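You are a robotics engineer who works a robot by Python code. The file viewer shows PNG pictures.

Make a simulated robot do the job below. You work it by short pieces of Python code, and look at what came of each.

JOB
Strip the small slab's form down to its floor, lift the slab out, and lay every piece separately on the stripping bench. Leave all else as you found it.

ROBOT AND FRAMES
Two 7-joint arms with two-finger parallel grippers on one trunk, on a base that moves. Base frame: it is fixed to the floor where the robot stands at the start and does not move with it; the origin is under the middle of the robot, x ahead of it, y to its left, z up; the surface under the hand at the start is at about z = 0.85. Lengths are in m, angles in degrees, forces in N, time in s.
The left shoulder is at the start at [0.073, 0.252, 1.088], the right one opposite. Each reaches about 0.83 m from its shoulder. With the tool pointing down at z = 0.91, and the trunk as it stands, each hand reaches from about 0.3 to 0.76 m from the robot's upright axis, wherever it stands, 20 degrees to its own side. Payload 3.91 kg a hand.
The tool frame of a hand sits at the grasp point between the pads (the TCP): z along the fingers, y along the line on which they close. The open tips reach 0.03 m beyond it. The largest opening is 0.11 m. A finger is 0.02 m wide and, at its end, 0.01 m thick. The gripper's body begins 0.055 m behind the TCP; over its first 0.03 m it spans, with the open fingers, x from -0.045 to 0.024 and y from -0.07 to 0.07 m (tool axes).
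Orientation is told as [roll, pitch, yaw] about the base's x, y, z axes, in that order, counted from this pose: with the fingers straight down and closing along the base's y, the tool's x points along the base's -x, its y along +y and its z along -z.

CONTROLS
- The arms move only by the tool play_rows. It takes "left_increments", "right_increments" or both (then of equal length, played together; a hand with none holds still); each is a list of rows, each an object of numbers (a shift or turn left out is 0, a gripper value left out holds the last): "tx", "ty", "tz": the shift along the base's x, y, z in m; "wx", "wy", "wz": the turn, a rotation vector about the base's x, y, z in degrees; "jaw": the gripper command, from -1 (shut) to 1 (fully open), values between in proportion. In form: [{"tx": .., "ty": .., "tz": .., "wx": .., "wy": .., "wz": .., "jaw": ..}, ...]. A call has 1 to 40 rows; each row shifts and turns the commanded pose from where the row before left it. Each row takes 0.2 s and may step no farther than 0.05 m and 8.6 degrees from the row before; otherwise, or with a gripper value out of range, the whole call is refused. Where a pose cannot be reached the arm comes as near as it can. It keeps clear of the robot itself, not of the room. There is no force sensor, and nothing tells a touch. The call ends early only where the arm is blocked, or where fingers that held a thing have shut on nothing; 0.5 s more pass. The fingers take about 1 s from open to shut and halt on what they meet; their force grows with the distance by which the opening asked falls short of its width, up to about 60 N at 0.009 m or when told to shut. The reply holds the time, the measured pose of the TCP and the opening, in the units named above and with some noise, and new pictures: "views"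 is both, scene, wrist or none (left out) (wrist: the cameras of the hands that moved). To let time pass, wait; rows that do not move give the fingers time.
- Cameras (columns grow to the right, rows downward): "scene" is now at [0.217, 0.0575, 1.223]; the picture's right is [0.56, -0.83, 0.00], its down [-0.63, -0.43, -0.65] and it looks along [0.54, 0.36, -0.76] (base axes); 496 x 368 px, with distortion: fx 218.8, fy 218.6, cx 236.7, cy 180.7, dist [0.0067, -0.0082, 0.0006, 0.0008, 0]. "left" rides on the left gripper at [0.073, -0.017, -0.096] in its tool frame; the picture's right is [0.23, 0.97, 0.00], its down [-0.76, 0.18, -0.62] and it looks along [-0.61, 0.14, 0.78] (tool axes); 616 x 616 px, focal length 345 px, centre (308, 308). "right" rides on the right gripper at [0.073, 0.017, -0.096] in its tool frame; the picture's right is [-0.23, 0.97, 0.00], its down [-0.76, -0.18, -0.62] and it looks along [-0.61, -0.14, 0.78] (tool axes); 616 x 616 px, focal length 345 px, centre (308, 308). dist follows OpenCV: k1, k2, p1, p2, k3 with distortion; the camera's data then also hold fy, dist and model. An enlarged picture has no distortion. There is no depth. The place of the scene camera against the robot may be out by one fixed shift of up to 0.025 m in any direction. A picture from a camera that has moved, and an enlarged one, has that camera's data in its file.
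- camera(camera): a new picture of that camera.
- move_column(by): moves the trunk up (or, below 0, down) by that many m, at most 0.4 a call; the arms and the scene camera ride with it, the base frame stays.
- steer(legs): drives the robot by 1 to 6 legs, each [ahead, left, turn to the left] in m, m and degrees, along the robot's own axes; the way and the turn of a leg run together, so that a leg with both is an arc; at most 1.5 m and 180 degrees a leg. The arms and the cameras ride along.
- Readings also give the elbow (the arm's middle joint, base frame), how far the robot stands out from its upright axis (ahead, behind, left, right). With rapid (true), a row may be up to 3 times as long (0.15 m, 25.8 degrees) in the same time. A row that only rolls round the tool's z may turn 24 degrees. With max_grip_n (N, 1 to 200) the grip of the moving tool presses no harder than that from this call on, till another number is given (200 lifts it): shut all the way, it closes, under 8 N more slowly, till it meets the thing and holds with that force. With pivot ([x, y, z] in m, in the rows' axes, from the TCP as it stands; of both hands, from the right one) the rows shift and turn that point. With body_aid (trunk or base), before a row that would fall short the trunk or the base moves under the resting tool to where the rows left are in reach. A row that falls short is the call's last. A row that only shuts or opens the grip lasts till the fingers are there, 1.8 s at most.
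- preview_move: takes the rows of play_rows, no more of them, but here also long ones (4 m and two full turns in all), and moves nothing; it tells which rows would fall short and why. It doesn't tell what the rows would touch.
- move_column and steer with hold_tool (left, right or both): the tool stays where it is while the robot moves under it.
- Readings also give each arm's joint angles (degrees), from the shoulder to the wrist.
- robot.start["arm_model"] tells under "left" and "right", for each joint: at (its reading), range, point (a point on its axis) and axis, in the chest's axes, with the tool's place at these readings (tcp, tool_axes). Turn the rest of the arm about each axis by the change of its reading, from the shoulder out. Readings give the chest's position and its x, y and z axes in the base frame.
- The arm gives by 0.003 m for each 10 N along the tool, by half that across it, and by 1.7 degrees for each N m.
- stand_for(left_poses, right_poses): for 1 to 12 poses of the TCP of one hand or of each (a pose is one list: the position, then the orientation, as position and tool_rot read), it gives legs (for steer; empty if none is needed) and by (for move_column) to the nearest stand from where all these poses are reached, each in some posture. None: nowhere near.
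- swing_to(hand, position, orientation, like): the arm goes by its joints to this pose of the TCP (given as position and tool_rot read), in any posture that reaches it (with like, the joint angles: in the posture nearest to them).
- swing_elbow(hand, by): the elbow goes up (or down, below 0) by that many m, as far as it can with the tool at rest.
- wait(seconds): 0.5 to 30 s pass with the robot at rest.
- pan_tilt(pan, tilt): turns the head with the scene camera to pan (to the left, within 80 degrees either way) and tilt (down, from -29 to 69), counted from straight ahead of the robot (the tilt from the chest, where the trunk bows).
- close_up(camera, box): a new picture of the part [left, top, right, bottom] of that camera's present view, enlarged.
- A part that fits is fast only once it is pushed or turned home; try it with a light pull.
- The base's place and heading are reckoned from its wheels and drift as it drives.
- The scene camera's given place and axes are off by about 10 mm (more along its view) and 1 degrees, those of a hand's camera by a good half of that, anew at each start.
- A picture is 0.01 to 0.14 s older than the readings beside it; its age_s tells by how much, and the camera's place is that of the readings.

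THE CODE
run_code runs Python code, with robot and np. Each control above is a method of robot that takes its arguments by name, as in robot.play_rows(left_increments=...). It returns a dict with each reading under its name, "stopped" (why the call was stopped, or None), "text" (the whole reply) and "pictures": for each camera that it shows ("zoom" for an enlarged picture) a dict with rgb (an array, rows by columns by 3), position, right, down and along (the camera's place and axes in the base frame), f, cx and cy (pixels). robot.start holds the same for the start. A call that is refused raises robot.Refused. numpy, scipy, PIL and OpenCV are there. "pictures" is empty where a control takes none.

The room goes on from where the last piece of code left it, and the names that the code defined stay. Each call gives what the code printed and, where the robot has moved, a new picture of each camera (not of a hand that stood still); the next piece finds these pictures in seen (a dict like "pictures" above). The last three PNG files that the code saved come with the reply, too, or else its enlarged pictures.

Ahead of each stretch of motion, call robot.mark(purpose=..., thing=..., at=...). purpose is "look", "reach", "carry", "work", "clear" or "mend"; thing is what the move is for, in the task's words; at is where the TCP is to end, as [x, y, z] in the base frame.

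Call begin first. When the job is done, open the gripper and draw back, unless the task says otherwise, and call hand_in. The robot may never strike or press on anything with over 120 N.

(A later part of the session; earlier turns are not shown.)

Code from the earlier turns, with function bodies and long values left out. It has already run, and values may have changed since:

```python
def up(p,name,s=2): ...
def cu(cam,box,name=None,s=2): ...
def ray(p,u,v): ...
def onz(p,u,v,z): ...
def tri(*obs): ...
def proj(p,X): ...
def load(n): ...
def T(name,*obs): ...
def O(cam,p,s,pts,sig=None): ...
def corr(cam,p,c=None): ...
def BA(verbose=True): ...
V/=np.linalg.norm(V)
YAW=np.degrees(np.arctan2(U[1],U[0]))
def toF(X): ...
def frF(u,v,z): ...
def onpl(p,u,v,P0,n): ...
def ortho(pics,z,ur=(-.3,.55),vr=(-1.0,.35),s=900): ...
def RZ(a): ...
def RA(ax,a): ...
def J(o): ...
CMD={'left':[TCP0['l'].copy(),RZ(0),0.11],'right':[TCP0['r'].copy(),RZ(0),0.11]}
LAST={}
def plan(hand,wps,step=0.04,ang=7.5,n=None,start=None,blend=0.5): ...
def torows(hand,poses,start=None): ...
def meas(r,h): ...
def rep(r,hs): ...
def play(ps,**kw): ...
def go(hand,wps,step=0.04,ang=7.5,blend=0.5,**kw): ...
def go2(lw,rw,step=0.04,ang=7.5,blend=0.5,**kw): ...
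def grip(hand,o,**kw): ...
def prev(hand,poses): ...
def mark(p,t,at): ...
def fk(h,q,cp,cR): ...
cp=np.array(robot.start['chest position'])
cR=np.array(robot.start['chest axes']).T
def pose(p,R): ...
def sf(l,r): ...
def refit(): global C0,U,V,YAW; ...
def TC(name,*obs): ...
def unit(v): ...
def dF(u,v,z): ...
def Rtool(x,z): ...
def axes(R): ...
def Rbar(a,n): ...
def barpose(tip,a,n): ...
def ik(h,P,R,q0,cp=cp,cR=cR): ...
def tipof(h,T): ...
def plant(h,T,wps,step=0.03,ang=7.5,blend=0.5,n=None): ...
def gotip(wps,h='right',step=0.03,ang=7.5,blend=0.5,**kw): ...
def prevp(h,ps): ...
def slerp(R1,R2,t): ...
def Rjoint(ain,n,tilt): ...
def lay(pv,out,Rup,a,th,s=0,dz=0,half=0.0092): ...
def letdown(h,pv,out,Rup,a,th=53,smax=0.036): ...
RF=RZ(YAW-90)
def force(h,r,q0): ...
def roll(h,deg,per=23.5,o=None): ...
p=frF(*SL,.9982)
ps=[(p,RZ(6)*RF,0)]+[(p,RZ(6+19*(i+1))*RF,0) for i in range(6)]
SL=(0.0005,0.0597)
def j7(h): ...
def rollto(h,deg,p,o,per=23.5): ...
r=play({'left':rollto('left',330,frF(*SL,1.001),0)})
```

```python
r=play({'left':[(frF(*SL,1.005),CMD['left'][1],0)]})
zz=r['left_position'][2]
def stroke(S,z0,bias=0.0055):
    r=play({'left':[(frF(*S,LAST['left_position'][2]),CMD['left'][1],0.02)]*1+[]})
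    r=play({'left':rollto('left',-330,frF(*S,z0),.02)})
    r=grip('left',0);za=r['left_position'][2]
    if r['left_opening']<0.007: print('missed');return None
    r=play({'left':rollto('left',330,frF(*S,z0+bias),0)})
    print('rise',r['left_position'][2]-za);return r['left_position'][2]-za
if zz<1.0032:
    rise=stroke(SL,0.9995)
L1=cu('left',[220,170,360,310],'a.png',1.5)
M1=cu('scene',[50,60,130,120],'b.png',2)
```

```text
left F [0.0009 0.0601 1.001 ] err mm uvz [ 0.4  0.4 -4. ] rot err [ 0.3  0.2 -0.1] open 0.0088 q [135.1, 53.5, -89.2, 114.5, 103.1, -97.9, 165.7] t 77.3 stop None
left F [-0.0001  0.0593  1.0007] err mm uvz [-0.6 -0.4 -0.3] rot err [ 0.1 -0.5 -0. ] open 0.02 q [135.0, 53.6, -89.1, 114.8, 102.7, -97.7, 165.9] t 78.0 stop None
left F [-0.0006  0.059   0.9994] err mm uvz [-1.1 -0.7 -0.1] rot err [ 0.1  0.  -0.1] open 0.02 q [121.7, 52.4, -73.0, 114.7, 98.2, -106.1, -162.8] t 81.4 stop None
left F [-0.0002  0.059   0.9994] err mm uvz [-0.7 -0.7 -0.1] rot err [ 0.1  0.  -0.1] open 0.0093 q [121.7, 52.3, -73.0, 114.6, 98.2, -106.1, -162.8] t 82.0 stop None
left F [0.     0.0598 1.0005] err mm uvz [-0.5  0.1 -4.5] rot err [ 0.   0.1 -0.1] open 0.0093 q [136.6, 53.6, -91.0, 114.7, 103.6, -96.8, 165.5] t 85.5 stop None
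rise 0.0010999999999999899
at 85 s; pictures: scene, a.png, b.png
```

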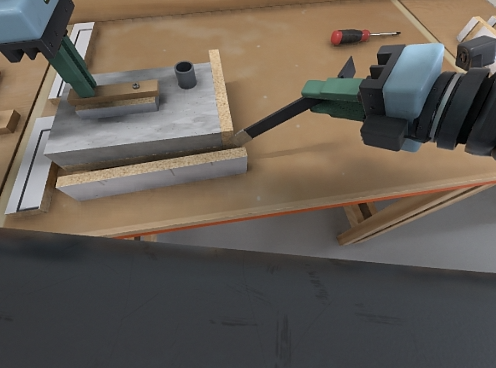

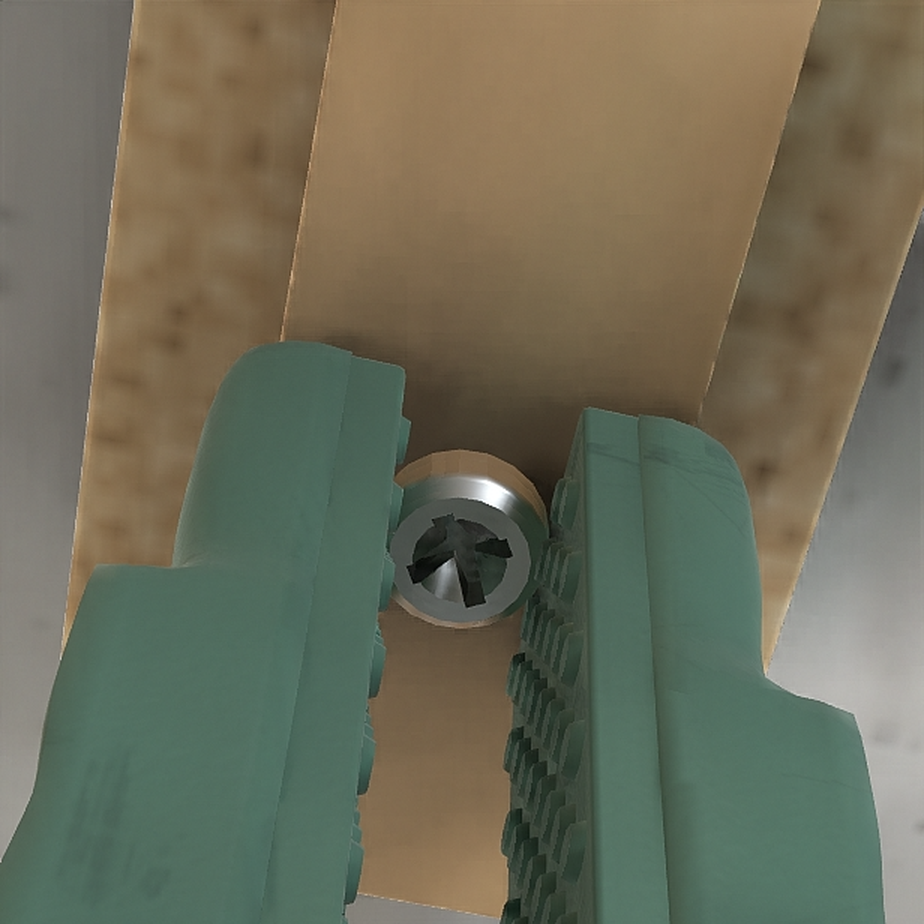

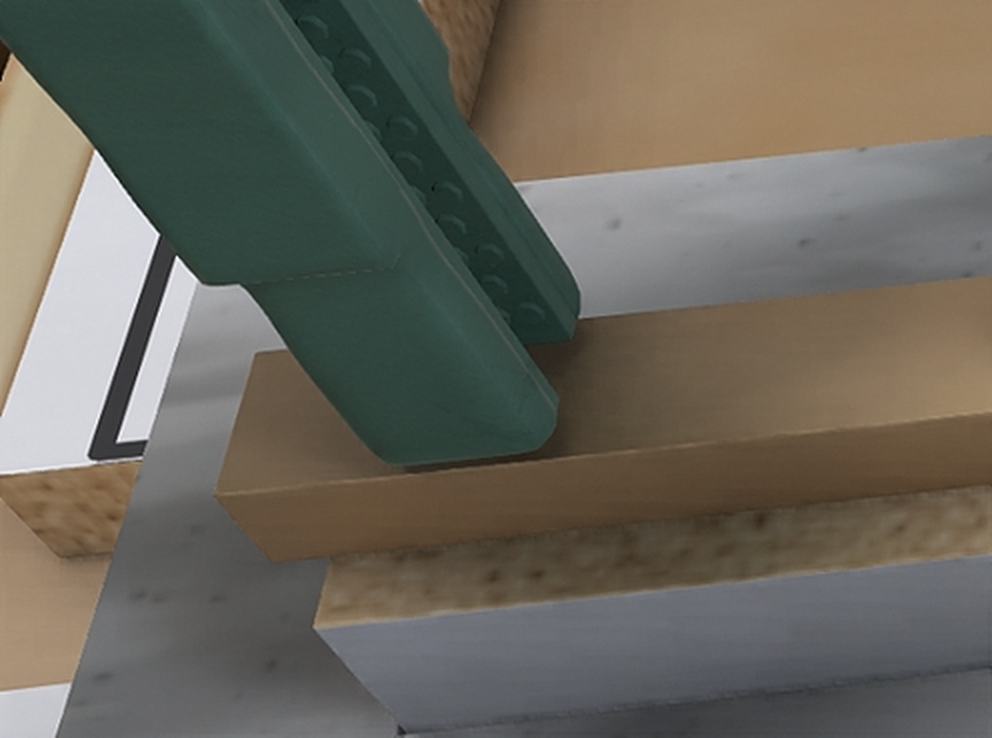

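```python
total=840
for i in range(3):
    rise=stroke(SL,1.0005+0.001*i);total+=330
    if rise is None or rise>0.0035 or LAST['stopped']: break
print(total)
L1=cu('left',[220,170,360,310],'a.png',1.5)
M1=cu('scene',[50,60,130,120],'b.png',2)
```

```text
left F [-0.      0.06    1.0019] err mm uvz [-0.5  0.3  1.4] rot err [ 0.   0.  -0.1] open 0.0203 q [136.6, 53.8, -90.9, 114.6, 103.6, -96.9, 165.3] t 86.2 stop None
left F [-0.0007  0.0606  1.0002] err mm uvz [-1.2  0.9 -0.3] rot err [ 0.2  0.1 -0.1] open 0.0203 q [122.0, 52.5, -73.5, 114.6, 98.4, -105.8, -162.8] t 89.7 stop None
left F [-0.0004  0.0607  1.0002] err mm uvz [-0.9  1.  -0.3] rot err [ 0.2  0.  -0.1] open 0.0094 q [122.0, 52.5, -73.5, 114.6, 98.4, -105.8, -162.9] t 90.2 stop None
left F [0.0002 0.0609 1.0029] err mm uvz [-0.3  1.2 -3.1] rot err [0.1 0.1 0.2] open 0.009 q [137.9, 53.6, -92.3, 114.5, 104.1, -96.3, 165.5] t 93.8 stop None
rise 0.0026999999999999247
left F [-0.0006  0.0599  1.0039] err mm uvz [-1.1  0.2  1. ] rot err [-0.  -0.1 -0.1] open 0.0199 q [137.9, 53.6, -92.1, 114.5, 104.2, -96.5, 165.2] t 94.5 stop None
left F [0.0001 0.0592 1.0014] err mm uvz [-0.4 -0.5 -0.1] rot err [ 0.1 -0.  -0.1] open 0.0199 q [123.8, 52.5, -74.7, 114.4, 99.2, -105.4, -162.9] t 98.0 stop None
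left F [0.0002 0.0594 1.0014] err mm uvz [-0.3 -0.3 -0.1] rot err [ 0.1 -0.  -0.1] open 0.0089 q [123.7, 52.5, -74.7, 114.4, 99.2, -105.4, -163.0] t 98.5 stop None
left F [0.0011 0.0602 1.004 ] err mm uvz [ 0.6  0.5 -3. ] rot err [-0.1  0.  -0.1] open 0.0089 q [137.6, 53.7, -91.9, 114.5, 104.1, -96.4, 165.2] t 102.0 stop None
rise 0.0025999999999999357
left F [-0.0006  0.0591  1.0043] err mm uvz [-1.1 -0.6  0.3] rot err [ 0.   0.  -0.1] open 0.02 q [137.6, 53.5, -91.8, 114.3, 104.2, -96.6, 165.2] t 102.8 stop None
left F [-0.0005  0.06    1.0041] err mm uvz [-1.   0.3  1.6] rot err [ 0.2 -0.1 -0.1] open 0.02 q [123.3, 52.5, -74.3, 114.5, 99.0, -105.6, -162.8] t 106.2 stop None
left F [-0.      0.0601  1.0042] err mm uvz [-0.5  0.4  1.7] rot err [ 0.1 -0.2 -0.1] open 0.0088 q [123.3, 52.5, -74.3, 114.6, 98.9, -105.6, -162.9] t 106.8 stop None
left F [0.0008 0.0584 1.0083] err mm uvz [ 0.3 -1.3  0.3] rot err [-0.1 -0.2  0.1] open 0.0088 q [139.0, 53.5, -92.7, 114.3, 104.8, -96.2, 165.2] t 110.4 stop None
rise 0.0040999999999999925
1830
at 110 s; pictures: scene, left, a.png, b.png
```

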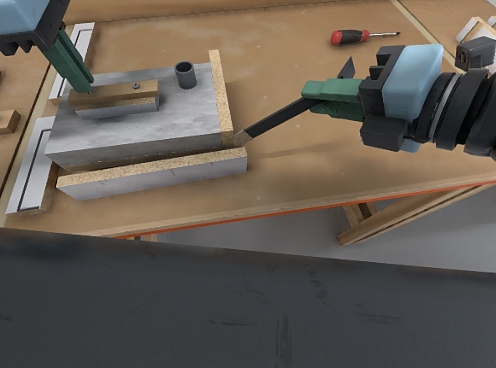

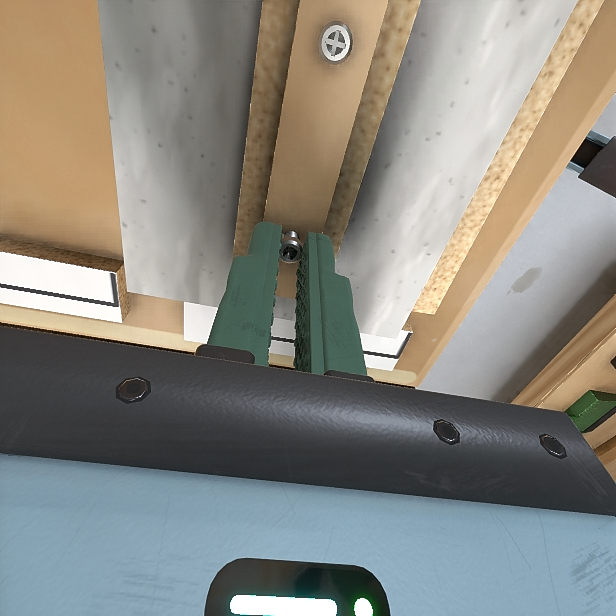

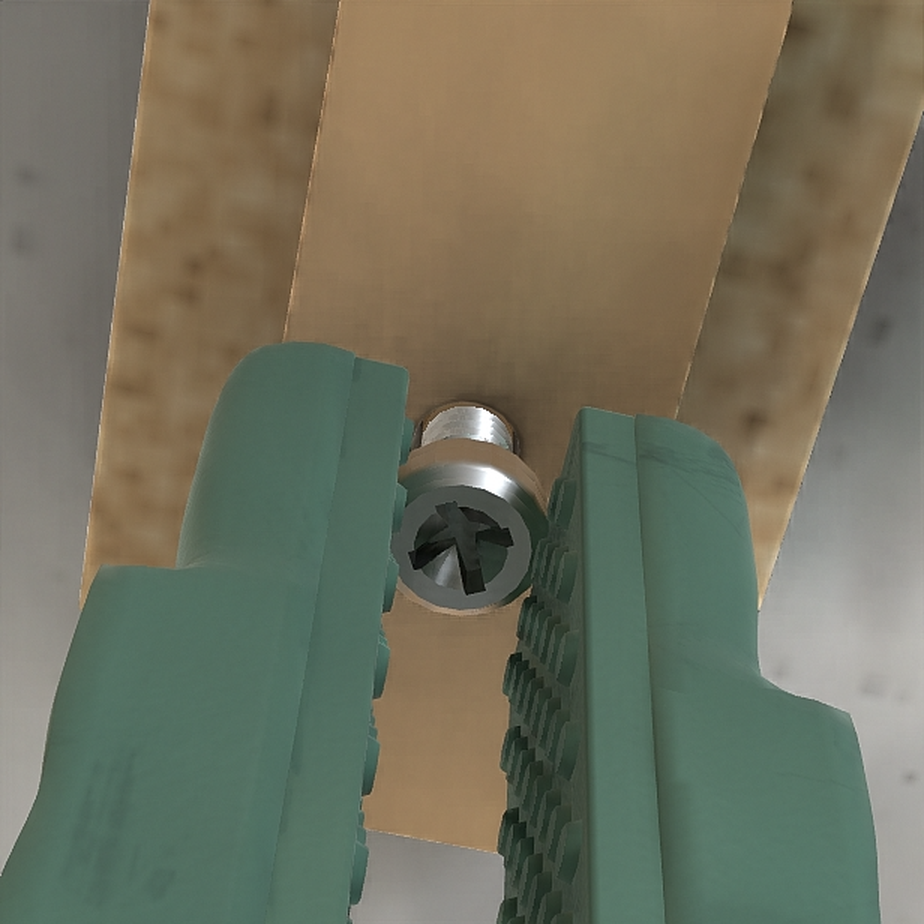

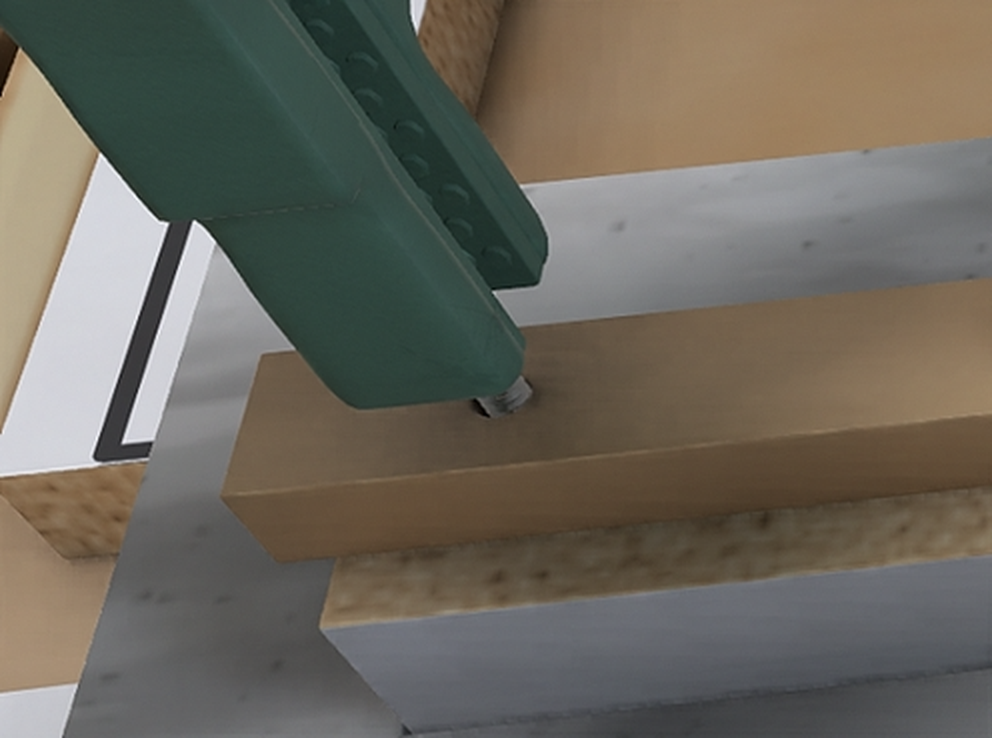

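```python
mark('carry','screw of the blockout',frF(*SL,1.024))
r=go('left',[(frF(*SL,1.024),None,0)],step=0.008)
L1=cu('left',[220,150,360,290],'a.png',1.5)
M1=cu('scene',[45,45,125,105],'b.png',2)
M2=cu('right',[150,220,290,360],'c.png',1.5)
```

```text
left F [0.0012 0.0604 1.0232] err mm uvz [ 0.7  0.7 -0.8] rot err [-0.2 -0.3 -0.1] open 0.0088 q [140.2, 53.2, -91.7, 113.3, 106.2, -97.9, 164.8] t 111.5 stop None
at 112 s; pictures: scene, left, a.png, b.png, c.png
```

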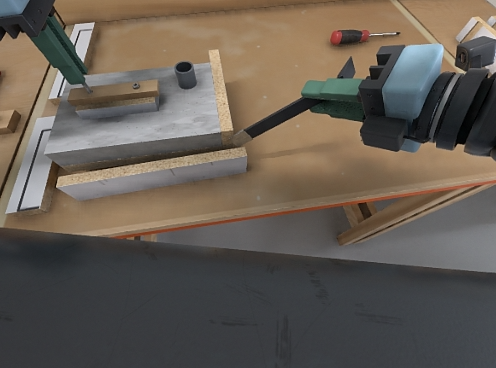

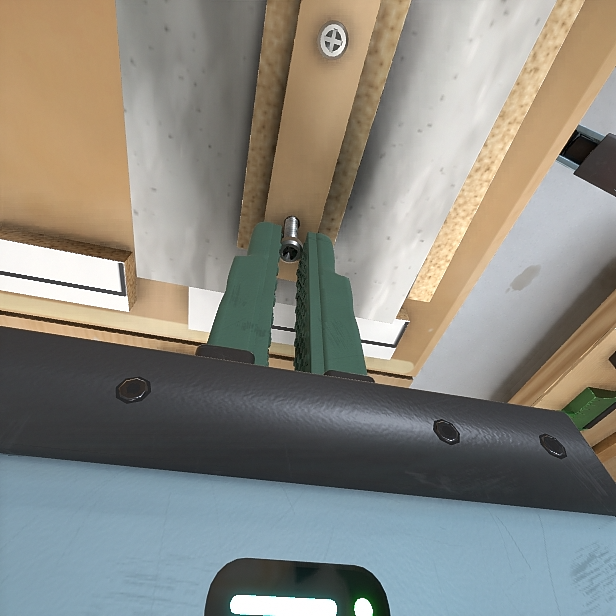

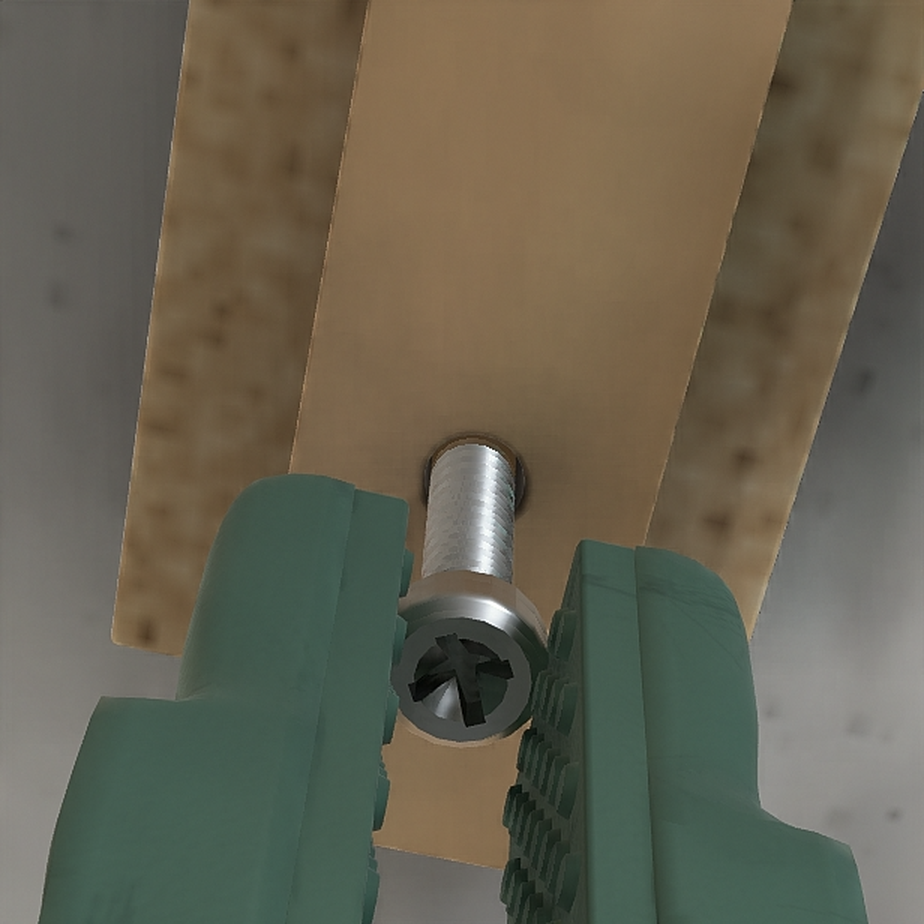

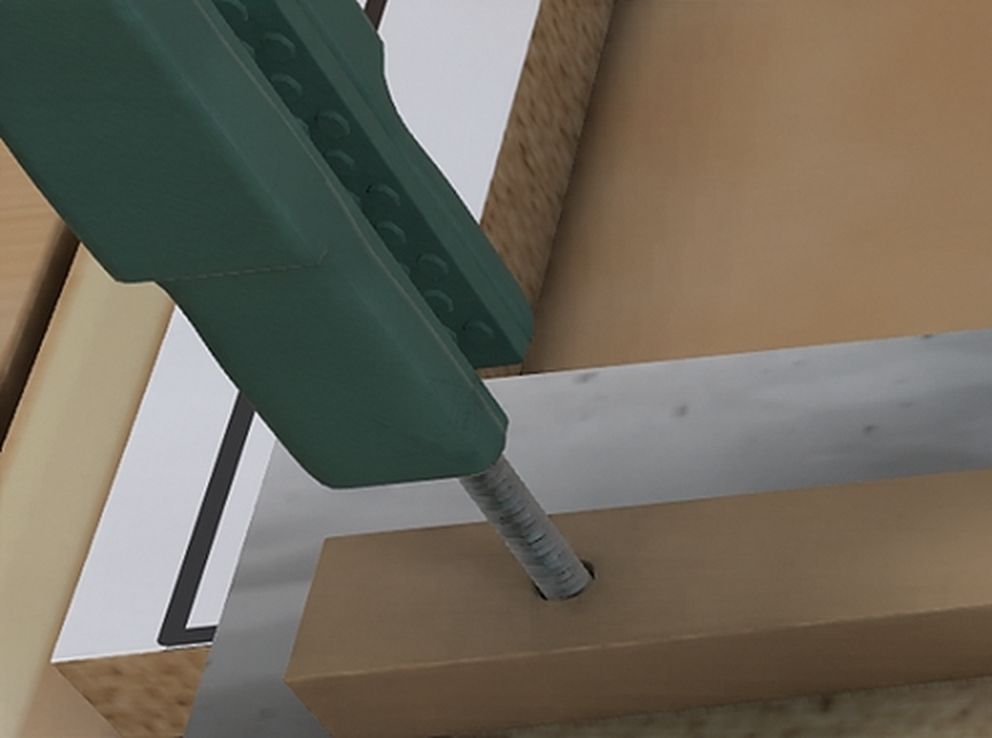

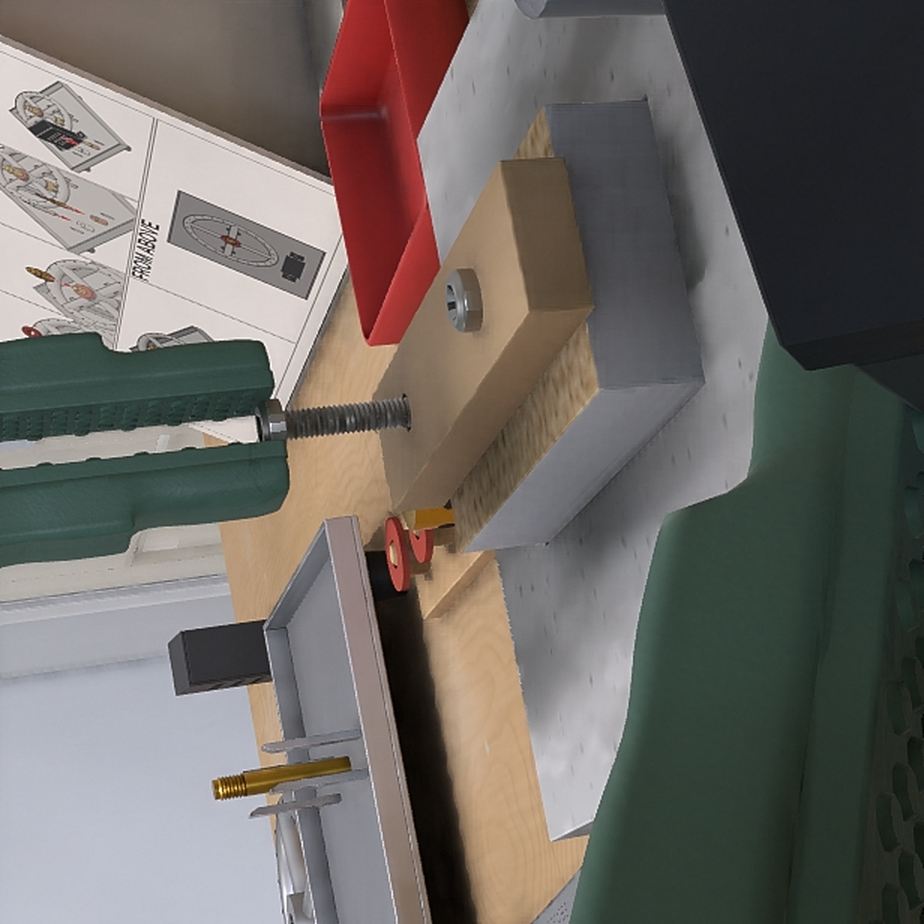

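```python
mark('carry','screw of the blockout',frF(*SL,1.082))
r=go('left',[(frF(*SL,1.082),RZ(YAW+50),0)],step=0.015,ang=8.3)
M2=cu('right',[90,220,270,400],'c.png',1.5)
L1=cu('left',[220,150,360,290],'a.png',1.5)
```

```text
left F [-0.0015  0.0588  1.0823] err mm uvz [-2.  -0.9  0.3] rot err [-0.3 -0.2 -0.1] open 0.0088 q [142.4, 50.8, -85.2, 108.2, 110.5, -105.6, 124.5] t 113.2 stop None
at 113 s; pictures: scene, left, c.png, a.png
```

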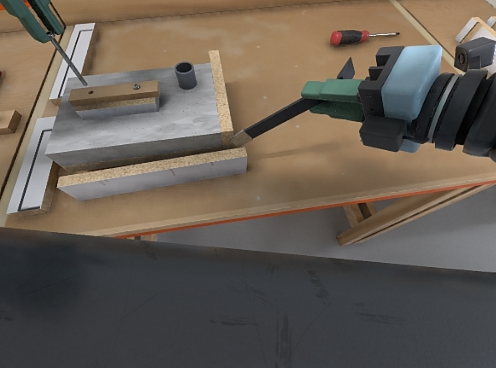

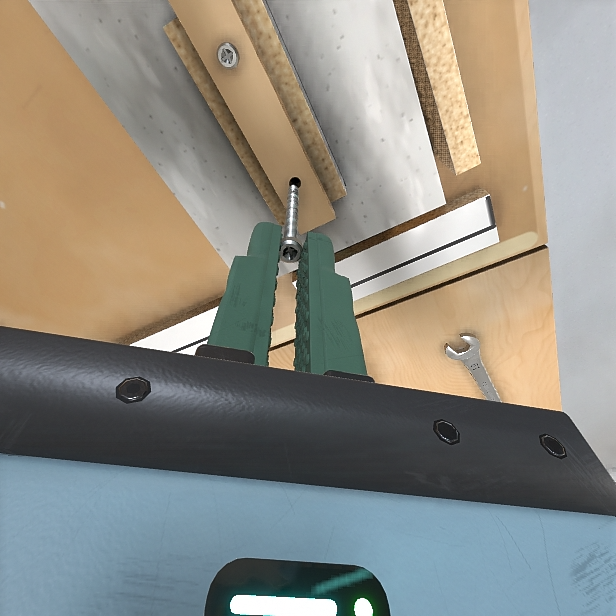

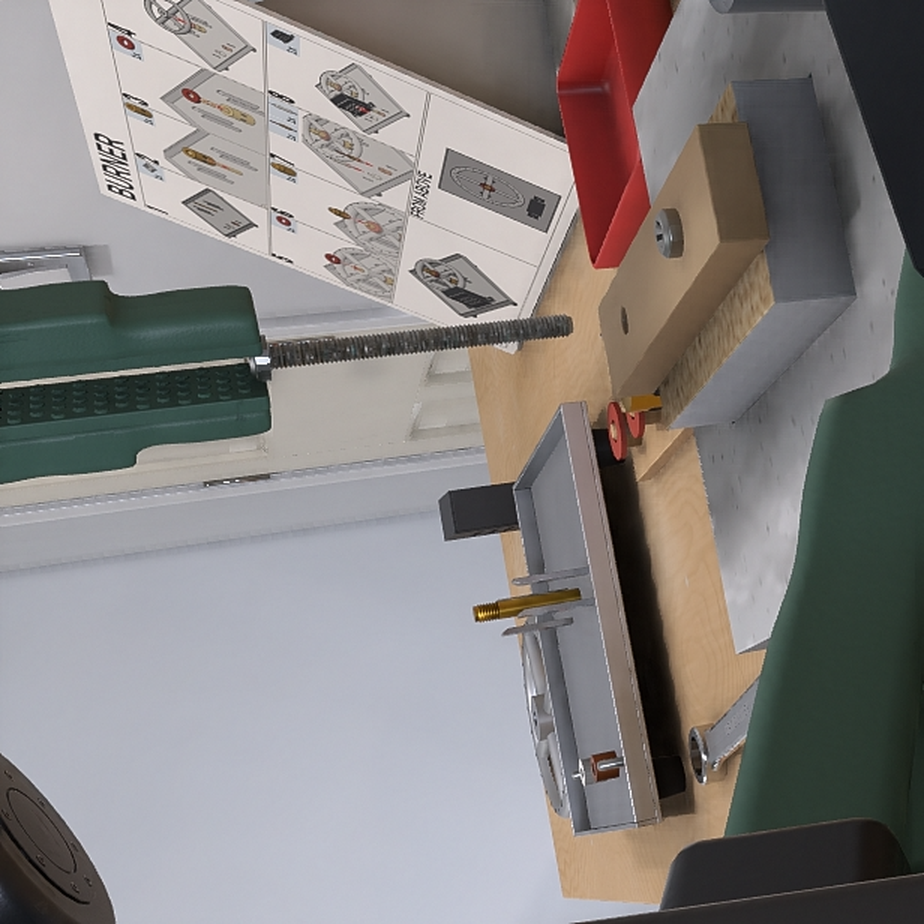

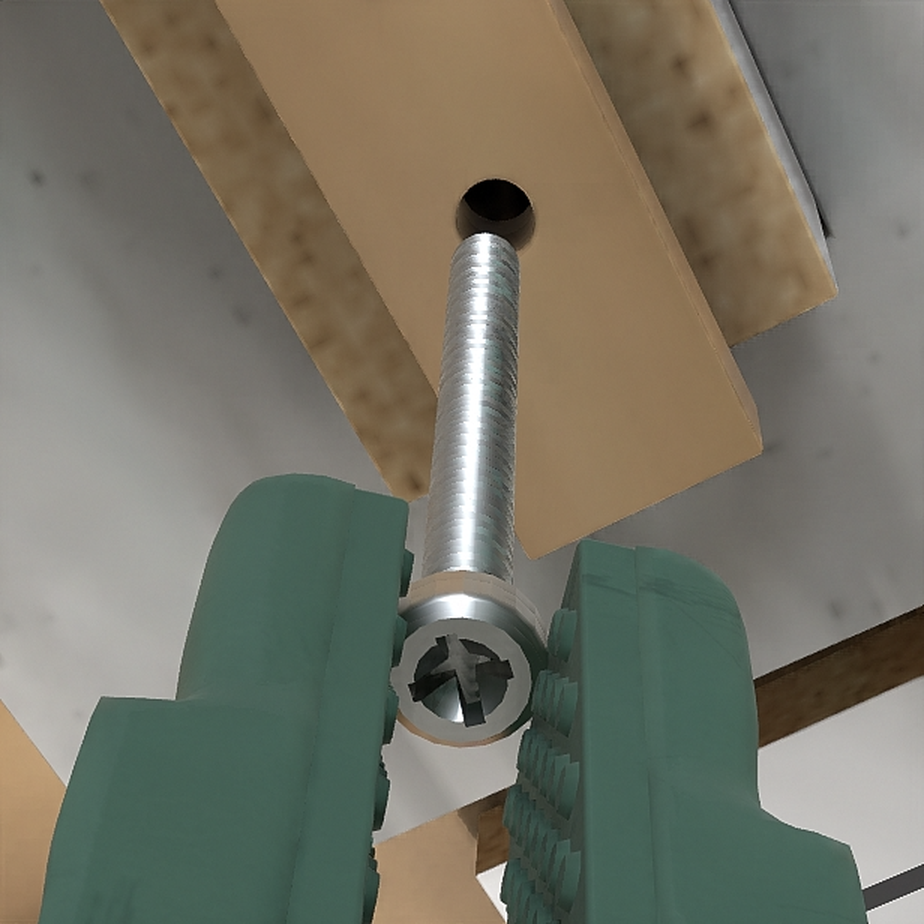

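```python
def RS(yaw,th): return RA(V,-th)*RZ(YAW+yaw)
FT=np.array([0,0,.03])
def at_tip(p,R): return np.array(p)-axes(R)@FT
def screw_path(S,vs,y0=50):
    w=[]
    for t in (.2,.4,.6,.8,1.):
        R=RS(y0+(-180-y0)*t,50*t);p=frF(S[0]+(.345-S[0])*t,S[1]+(vs-S[1])*t,1.052-(1.052-.915)*t**2)
        w.append((at_tip(p,R),R,0))
    return plan('left',w,ang=8.3)
ps=screw_path(SL,.085);prevp('left',ps)
q=np.array(LAST['left_joint angles'])
for P,R,o in ps[::4]+ps[-1:]:
    o=ik('left',P,R,q);q=o[0];print(o)
print(toF(fk('left',[88.2,65.8,-56.2,69.1,129.3,-78.8,7.0],cp,cR)[2][3]),toF(LAST['left_elbow']))
```

```text
31 every row is in reach
(array([ 143.,   50.,  -85.,  108.,  110., -106.,  123.]), 0.0, array([-0.1036,  0.3339,  1.1771]))
(array([ 141.,   49.,  -85.,  104.,  101., -105.,   89.]), 0.0, array([-0.0986,  0.3286,  1.1725]))
(array([ 139.,   49.,  -86.,  100.,   93., -100.,   52.]), 0.0, array([-0.0948,  0.3253,  1.1664]))
(array([138.,  49., -89.,  97.,  85., -93.,  16.]), 0.0, array([-0.092 ,  0.3238,  1.1596]))
(array([137.,  48., -93.,  94.,  77., -85., -17.]), 0.0, array([-0.0878,  0.3193,  1.1537]))
(array([135.,  46., -98.,  89.,  70., -75., -49.]), 0.0, array([-0.0818,  0.3115,  1.146 ]))
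(array([ 133.,   44., -104.,   83.,   64.,  -63.,  -79.]), 0.0, array([-0.0741,  0.2998,  1.1365]))
(array([ 131.,   40., -111.,   74.,   57.,  -50., -106.]), 0.0, array([-0.0626,  0.2775,  1.1252]))
(array([ 130.,   39., -113.,   72.,   56.,  -47., -112.]), 0.0, array([-0.0601,  0.2722,  1.1212]))
[-0.1622  0.4062  1.0157] [-0.1044  0.3343  1.1768]
at 113 s; pictures: scene
```

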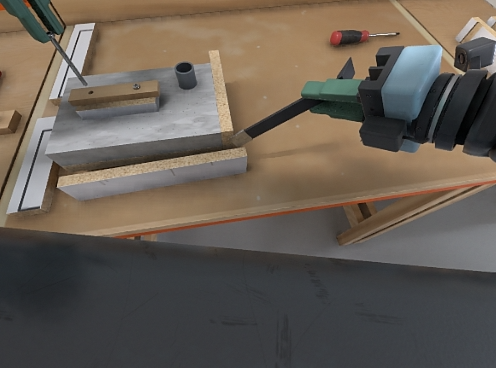

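```python
def screw_path(S,vs,y0=50,us=.365):
    w=[]
    for t in (.2,.4,.6,.8,1.):
        R=RS(y0+(-180-y0)*t,50*t);p=frF(S[0]+(us-S[0])*t,S[1]+(vs-S[1])*t,1.052-(1.052-.905)*t**2)
        w.append((at_tip(p,R),R,0))
    return plan('left',w,ang=8.3)
ps=screw_path(SL,.085);rr=prevp('left',ps)
if 'every row' in rr['text']:
    mark('carry','screw of the blockout',at_tip(frF(.35,.085,.861),RS(-180,50)))
    r=play({'left':ps});print(toF(r['left_elbow']))
    M2=cu('right',[60,0,400,340],'c.png',1.5)
```

```text
31 every row is in reach
left F [0.3404 0.0844 0.9253] err mm uvz [-1.6 -0.6  1. ] rot err [-0.  -0.3 -0. ] open 0.0088 q [125.8, 36.8, -108.1, 65.3, 55.4, -45.5, -116.4] t 119.9 stop None
[-0.0524  0.2558  1.1031]
at 120 s; pictures: scene, left, c.png
```

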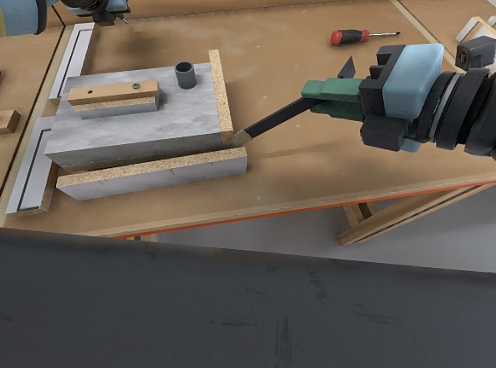

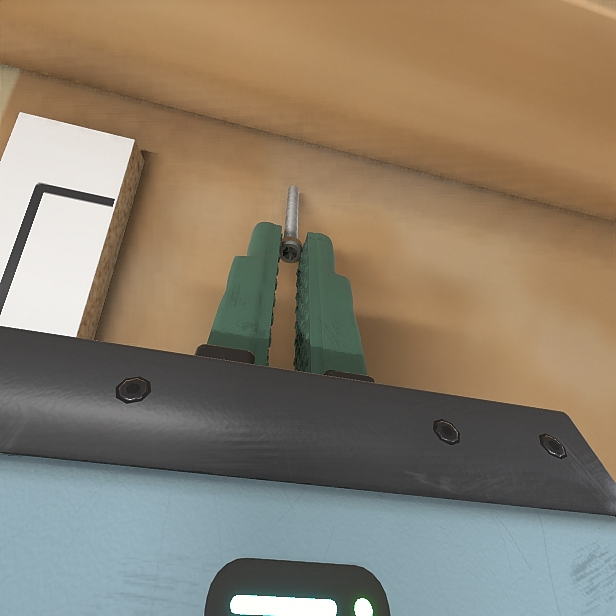

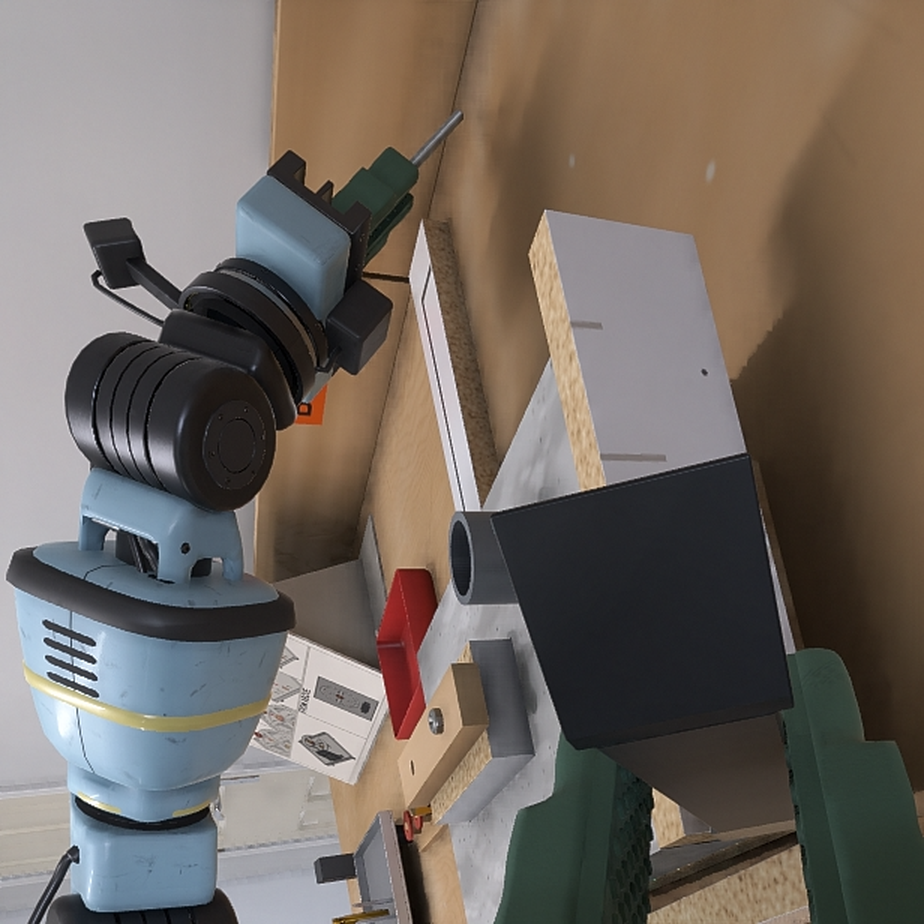

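```python
m2=corr('right',M2)
for v in (.10,.13,.16): print(v,toF(onpl(m2,293/1.5,612/1.5,frF(0,v,0),V)),toF(onpl(m2,255/1.5,735/1.5,frF(0,v+.04,0),V)),toF(onpl(m2,8/1.5,570/1.5,frF(0,v,0),V)))
print(toF(onpl(m2,461/1.5,115/1.5,frF(0,.085,0),V)))
print([toF(x) for x in fk('left',LAST['left_joint angles'],cp,cR)[2][3:]])
```

```text
0.1 [0.1006 0.1    1.0079] [0.0488 0.14   1.033 ] [0.1254 0.1    1.1287]
0.13 [0.1141 0.13   1.0044] [0.0583 0.17   1.0311] [0.1404 0.13   1.1326]
0.16 [0.1275 0.16   1.0008] [0.0678 0.2    1.0293] [0.1553 0.16   1.1365]
[0.417  0.085  0.8632]
[array([-0.0542,  0.2593,  1.1032]), array([0.0389, 0.2185, 1.0883]), array([0.1942, 0.0854, 1.0457]), array([0.2365, 0.0856, 1.0106])]
at 120 s; pictures: none, as the robot has not moved
```

```python
R=RS(-180,50)
r=go('left',[(at_tip(frF(.365,.085,.893),R),R,0),(at_tip(frF(.356,.085,.878),R),R,0),(at_tip(frF(.351,.085,.860),R),R,0)],step=0.009,max_grip_n=15)
L1=cu('left',[190,40,420,270],'a.png',1.5)
```

```text
left F [0.3285 0.0863 0.8794] err mm uvz [0.5 1.3 0.1] rot err [0.1 0.1 0.1] open 0.0095 q [121.7, 37.8, -108.5, 67.8, 49.4, -44.1, -110.5] t 121.8 stop None
at 122 s; pictures: scene, left, a.png
```

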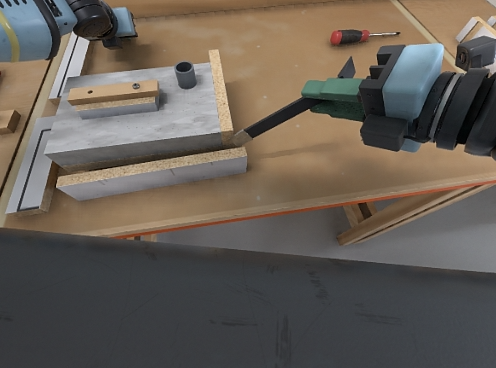

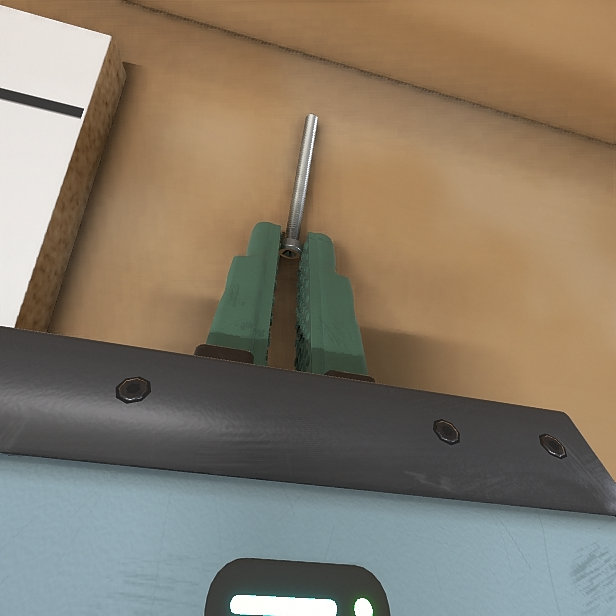

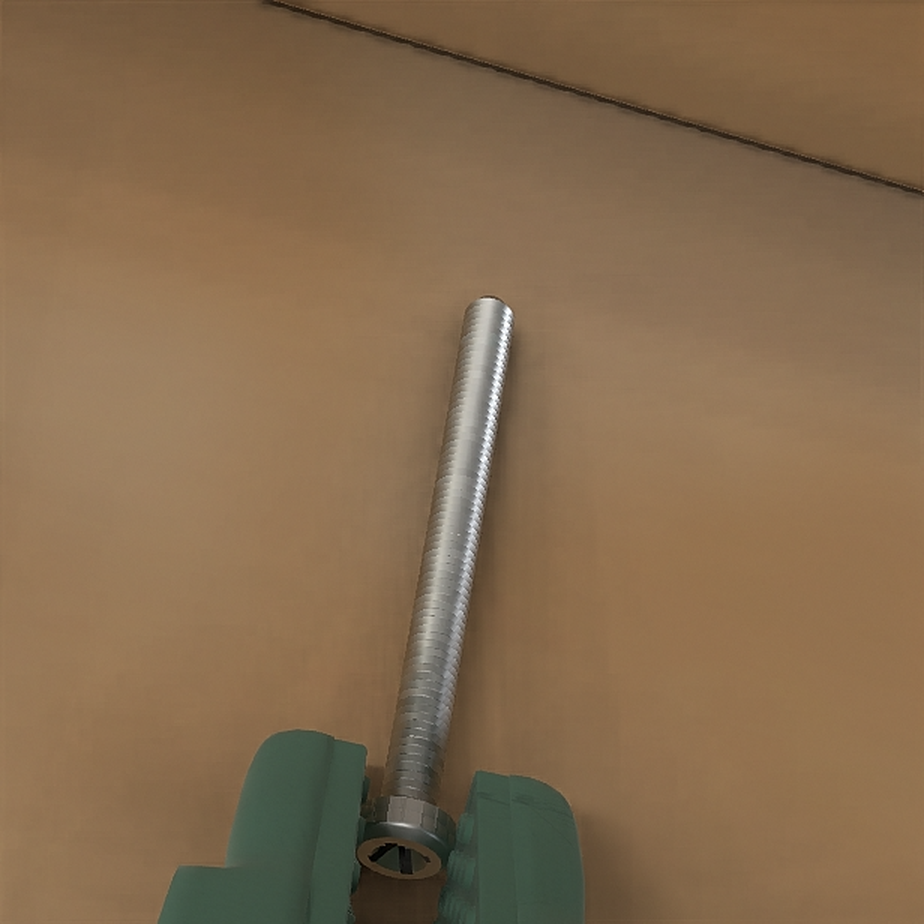

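```python
mark('clear','screw of the blockout',CMD['left'][0])
r=grip('left',.021,max_grip_n=200)
SR=(0.0002,-0.0103)
R2=RS(-246,0)
ps=plan('left',[(at_tip(frF(.335,.085,.895),R),R,.021),(at_tip(frF(.17,.04,.985),RS(-215,25)),RS(-215,25),.021),(frF(.015,SR[1],1.016),R2,.021),(frF(*SR,1.009),R2,.021,.02)],ang=8.2)
rr=prevp('left',ps)
mark('reach','second screw of the blockout',frF(*SR,.998))
r=play({'left':ps})
L1=cu('left',[220,150,360,290],'a.png',1.5)
print(proj(corr('left',L1),frF(*SR,.9712))*1.5)
M1=cu('scene',[80,0,200,90],'b.png',2)
```

```text
left F [0.3285 0.0863 0.8792] err mm uvz [ 0.5  1.3 -0.1] rot err [0.1 0.1 0.1] open 0.0214 q [121.7, 37.8, -108.5, 67.8, 49.4, -44.1, -110.5] t 122.4 stop None
14 every row is in reach
left F [-0.0019 -0.0122  1.0078] err mm uvz [-2.1 -1.9 -1.2] rot err [-0.2 -0.3 -0. ] open 0.0214 q [146.1, 40.9, -102.7, 109.4, 109.1, -87.7, -166.3] t 125.5 stop None
[406.5419 589.5265]
at 126 s; pictures: scene, left, a.png, b.png
```

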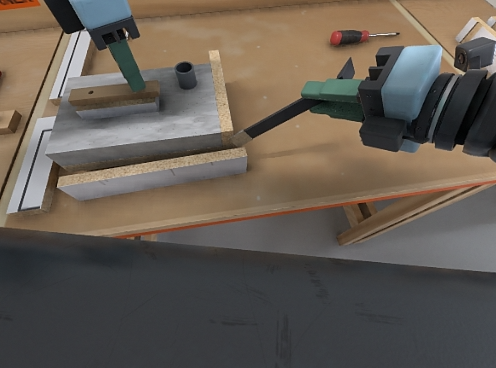

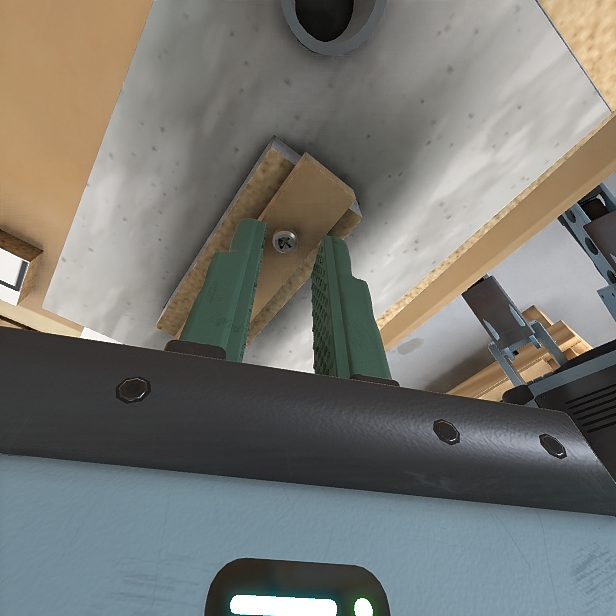

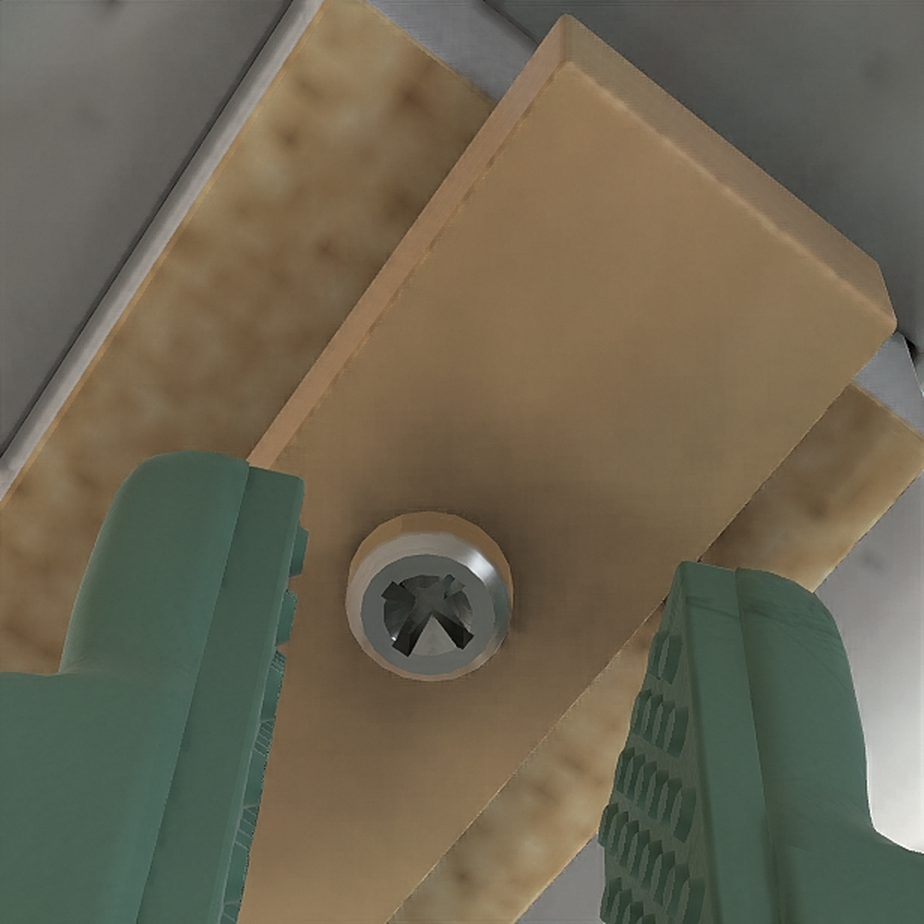

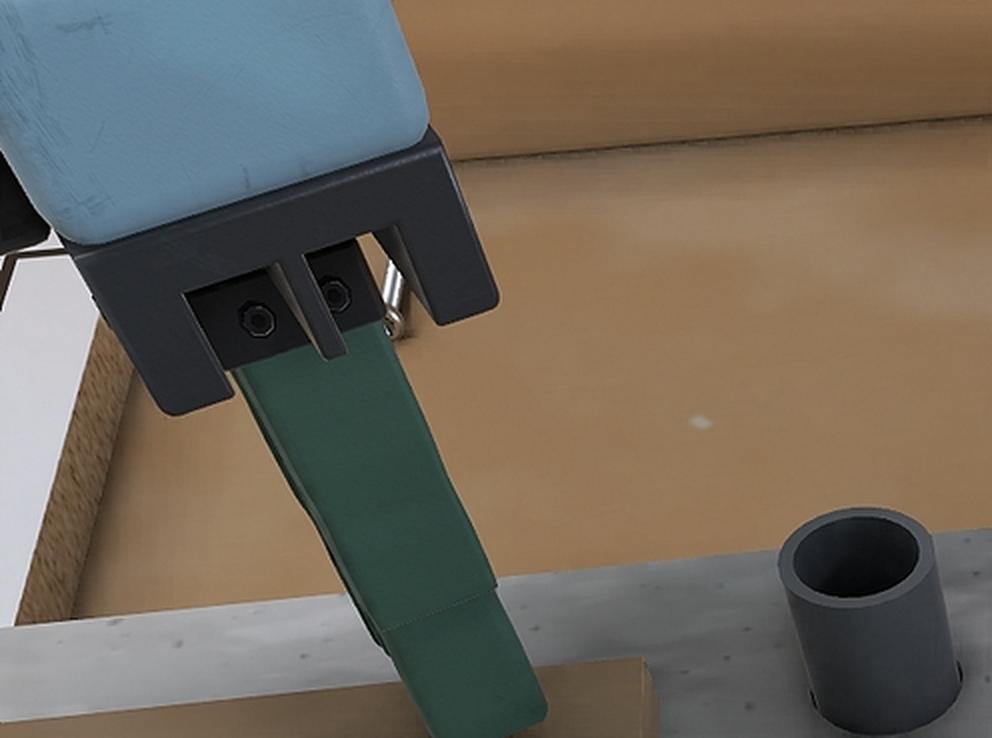

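```python
X=toF(onz(corr('left',L1),428/1.5,617/1.5,.9712));print(X,X-toF(LAST['left_position']))
SR=(float(X[0]+.001),float(X[1]+.001))
r=go('left',[(frF(*SR,.9972),R2,.021)],step=0.008)
r=grip('left',0)
La=cu('left',[220,170,360,310],'a.png',1)
mark('work','second screw of the blockout',frF(*SR,1.0))
if r['left_opening']>0.007:
    r=play({'left':rollto('left',330,frF(*SR,.999),0)})
L1=cu('left',[220,170,360,310],'b.png',1)
```

```text
[-0.002  -0.0095  0.9712] [-0.0001  0.0026 -0.0366]
left F [-0.0009 -0.0095  0.9984] err mm uvz [ 0.1 -1.   1.2] rot err [-0.3 -0.3 -0. ] open 0.0214 q [145.0, 41.8, -103.0, 110.5, 107.9, -86.9, -166.0] t 126.6 stop None
left F [-0.0014 -0.008   0.9989] err mm uvz [-0.4  0.6  1.7] rot err [-0.2 -0.1 -0. ] open 0.0088 q [144.9, 41.7, -103.0, 110.0, 108.2, -87.2, -166.3] t 127.2 stop None
left F [ 0.0002 -0.0075  0.9994] err mm uvz [1.2 1.  0.4] rot err [ 0.1 -0.4  0.3] open 0.0086 q [157.4, 38.0, -118.6, 109.9, 115.3, -77.4, 160.0] t 130.7 stop None
at 131 s; pictures: scene, left, a.png, b.png
```

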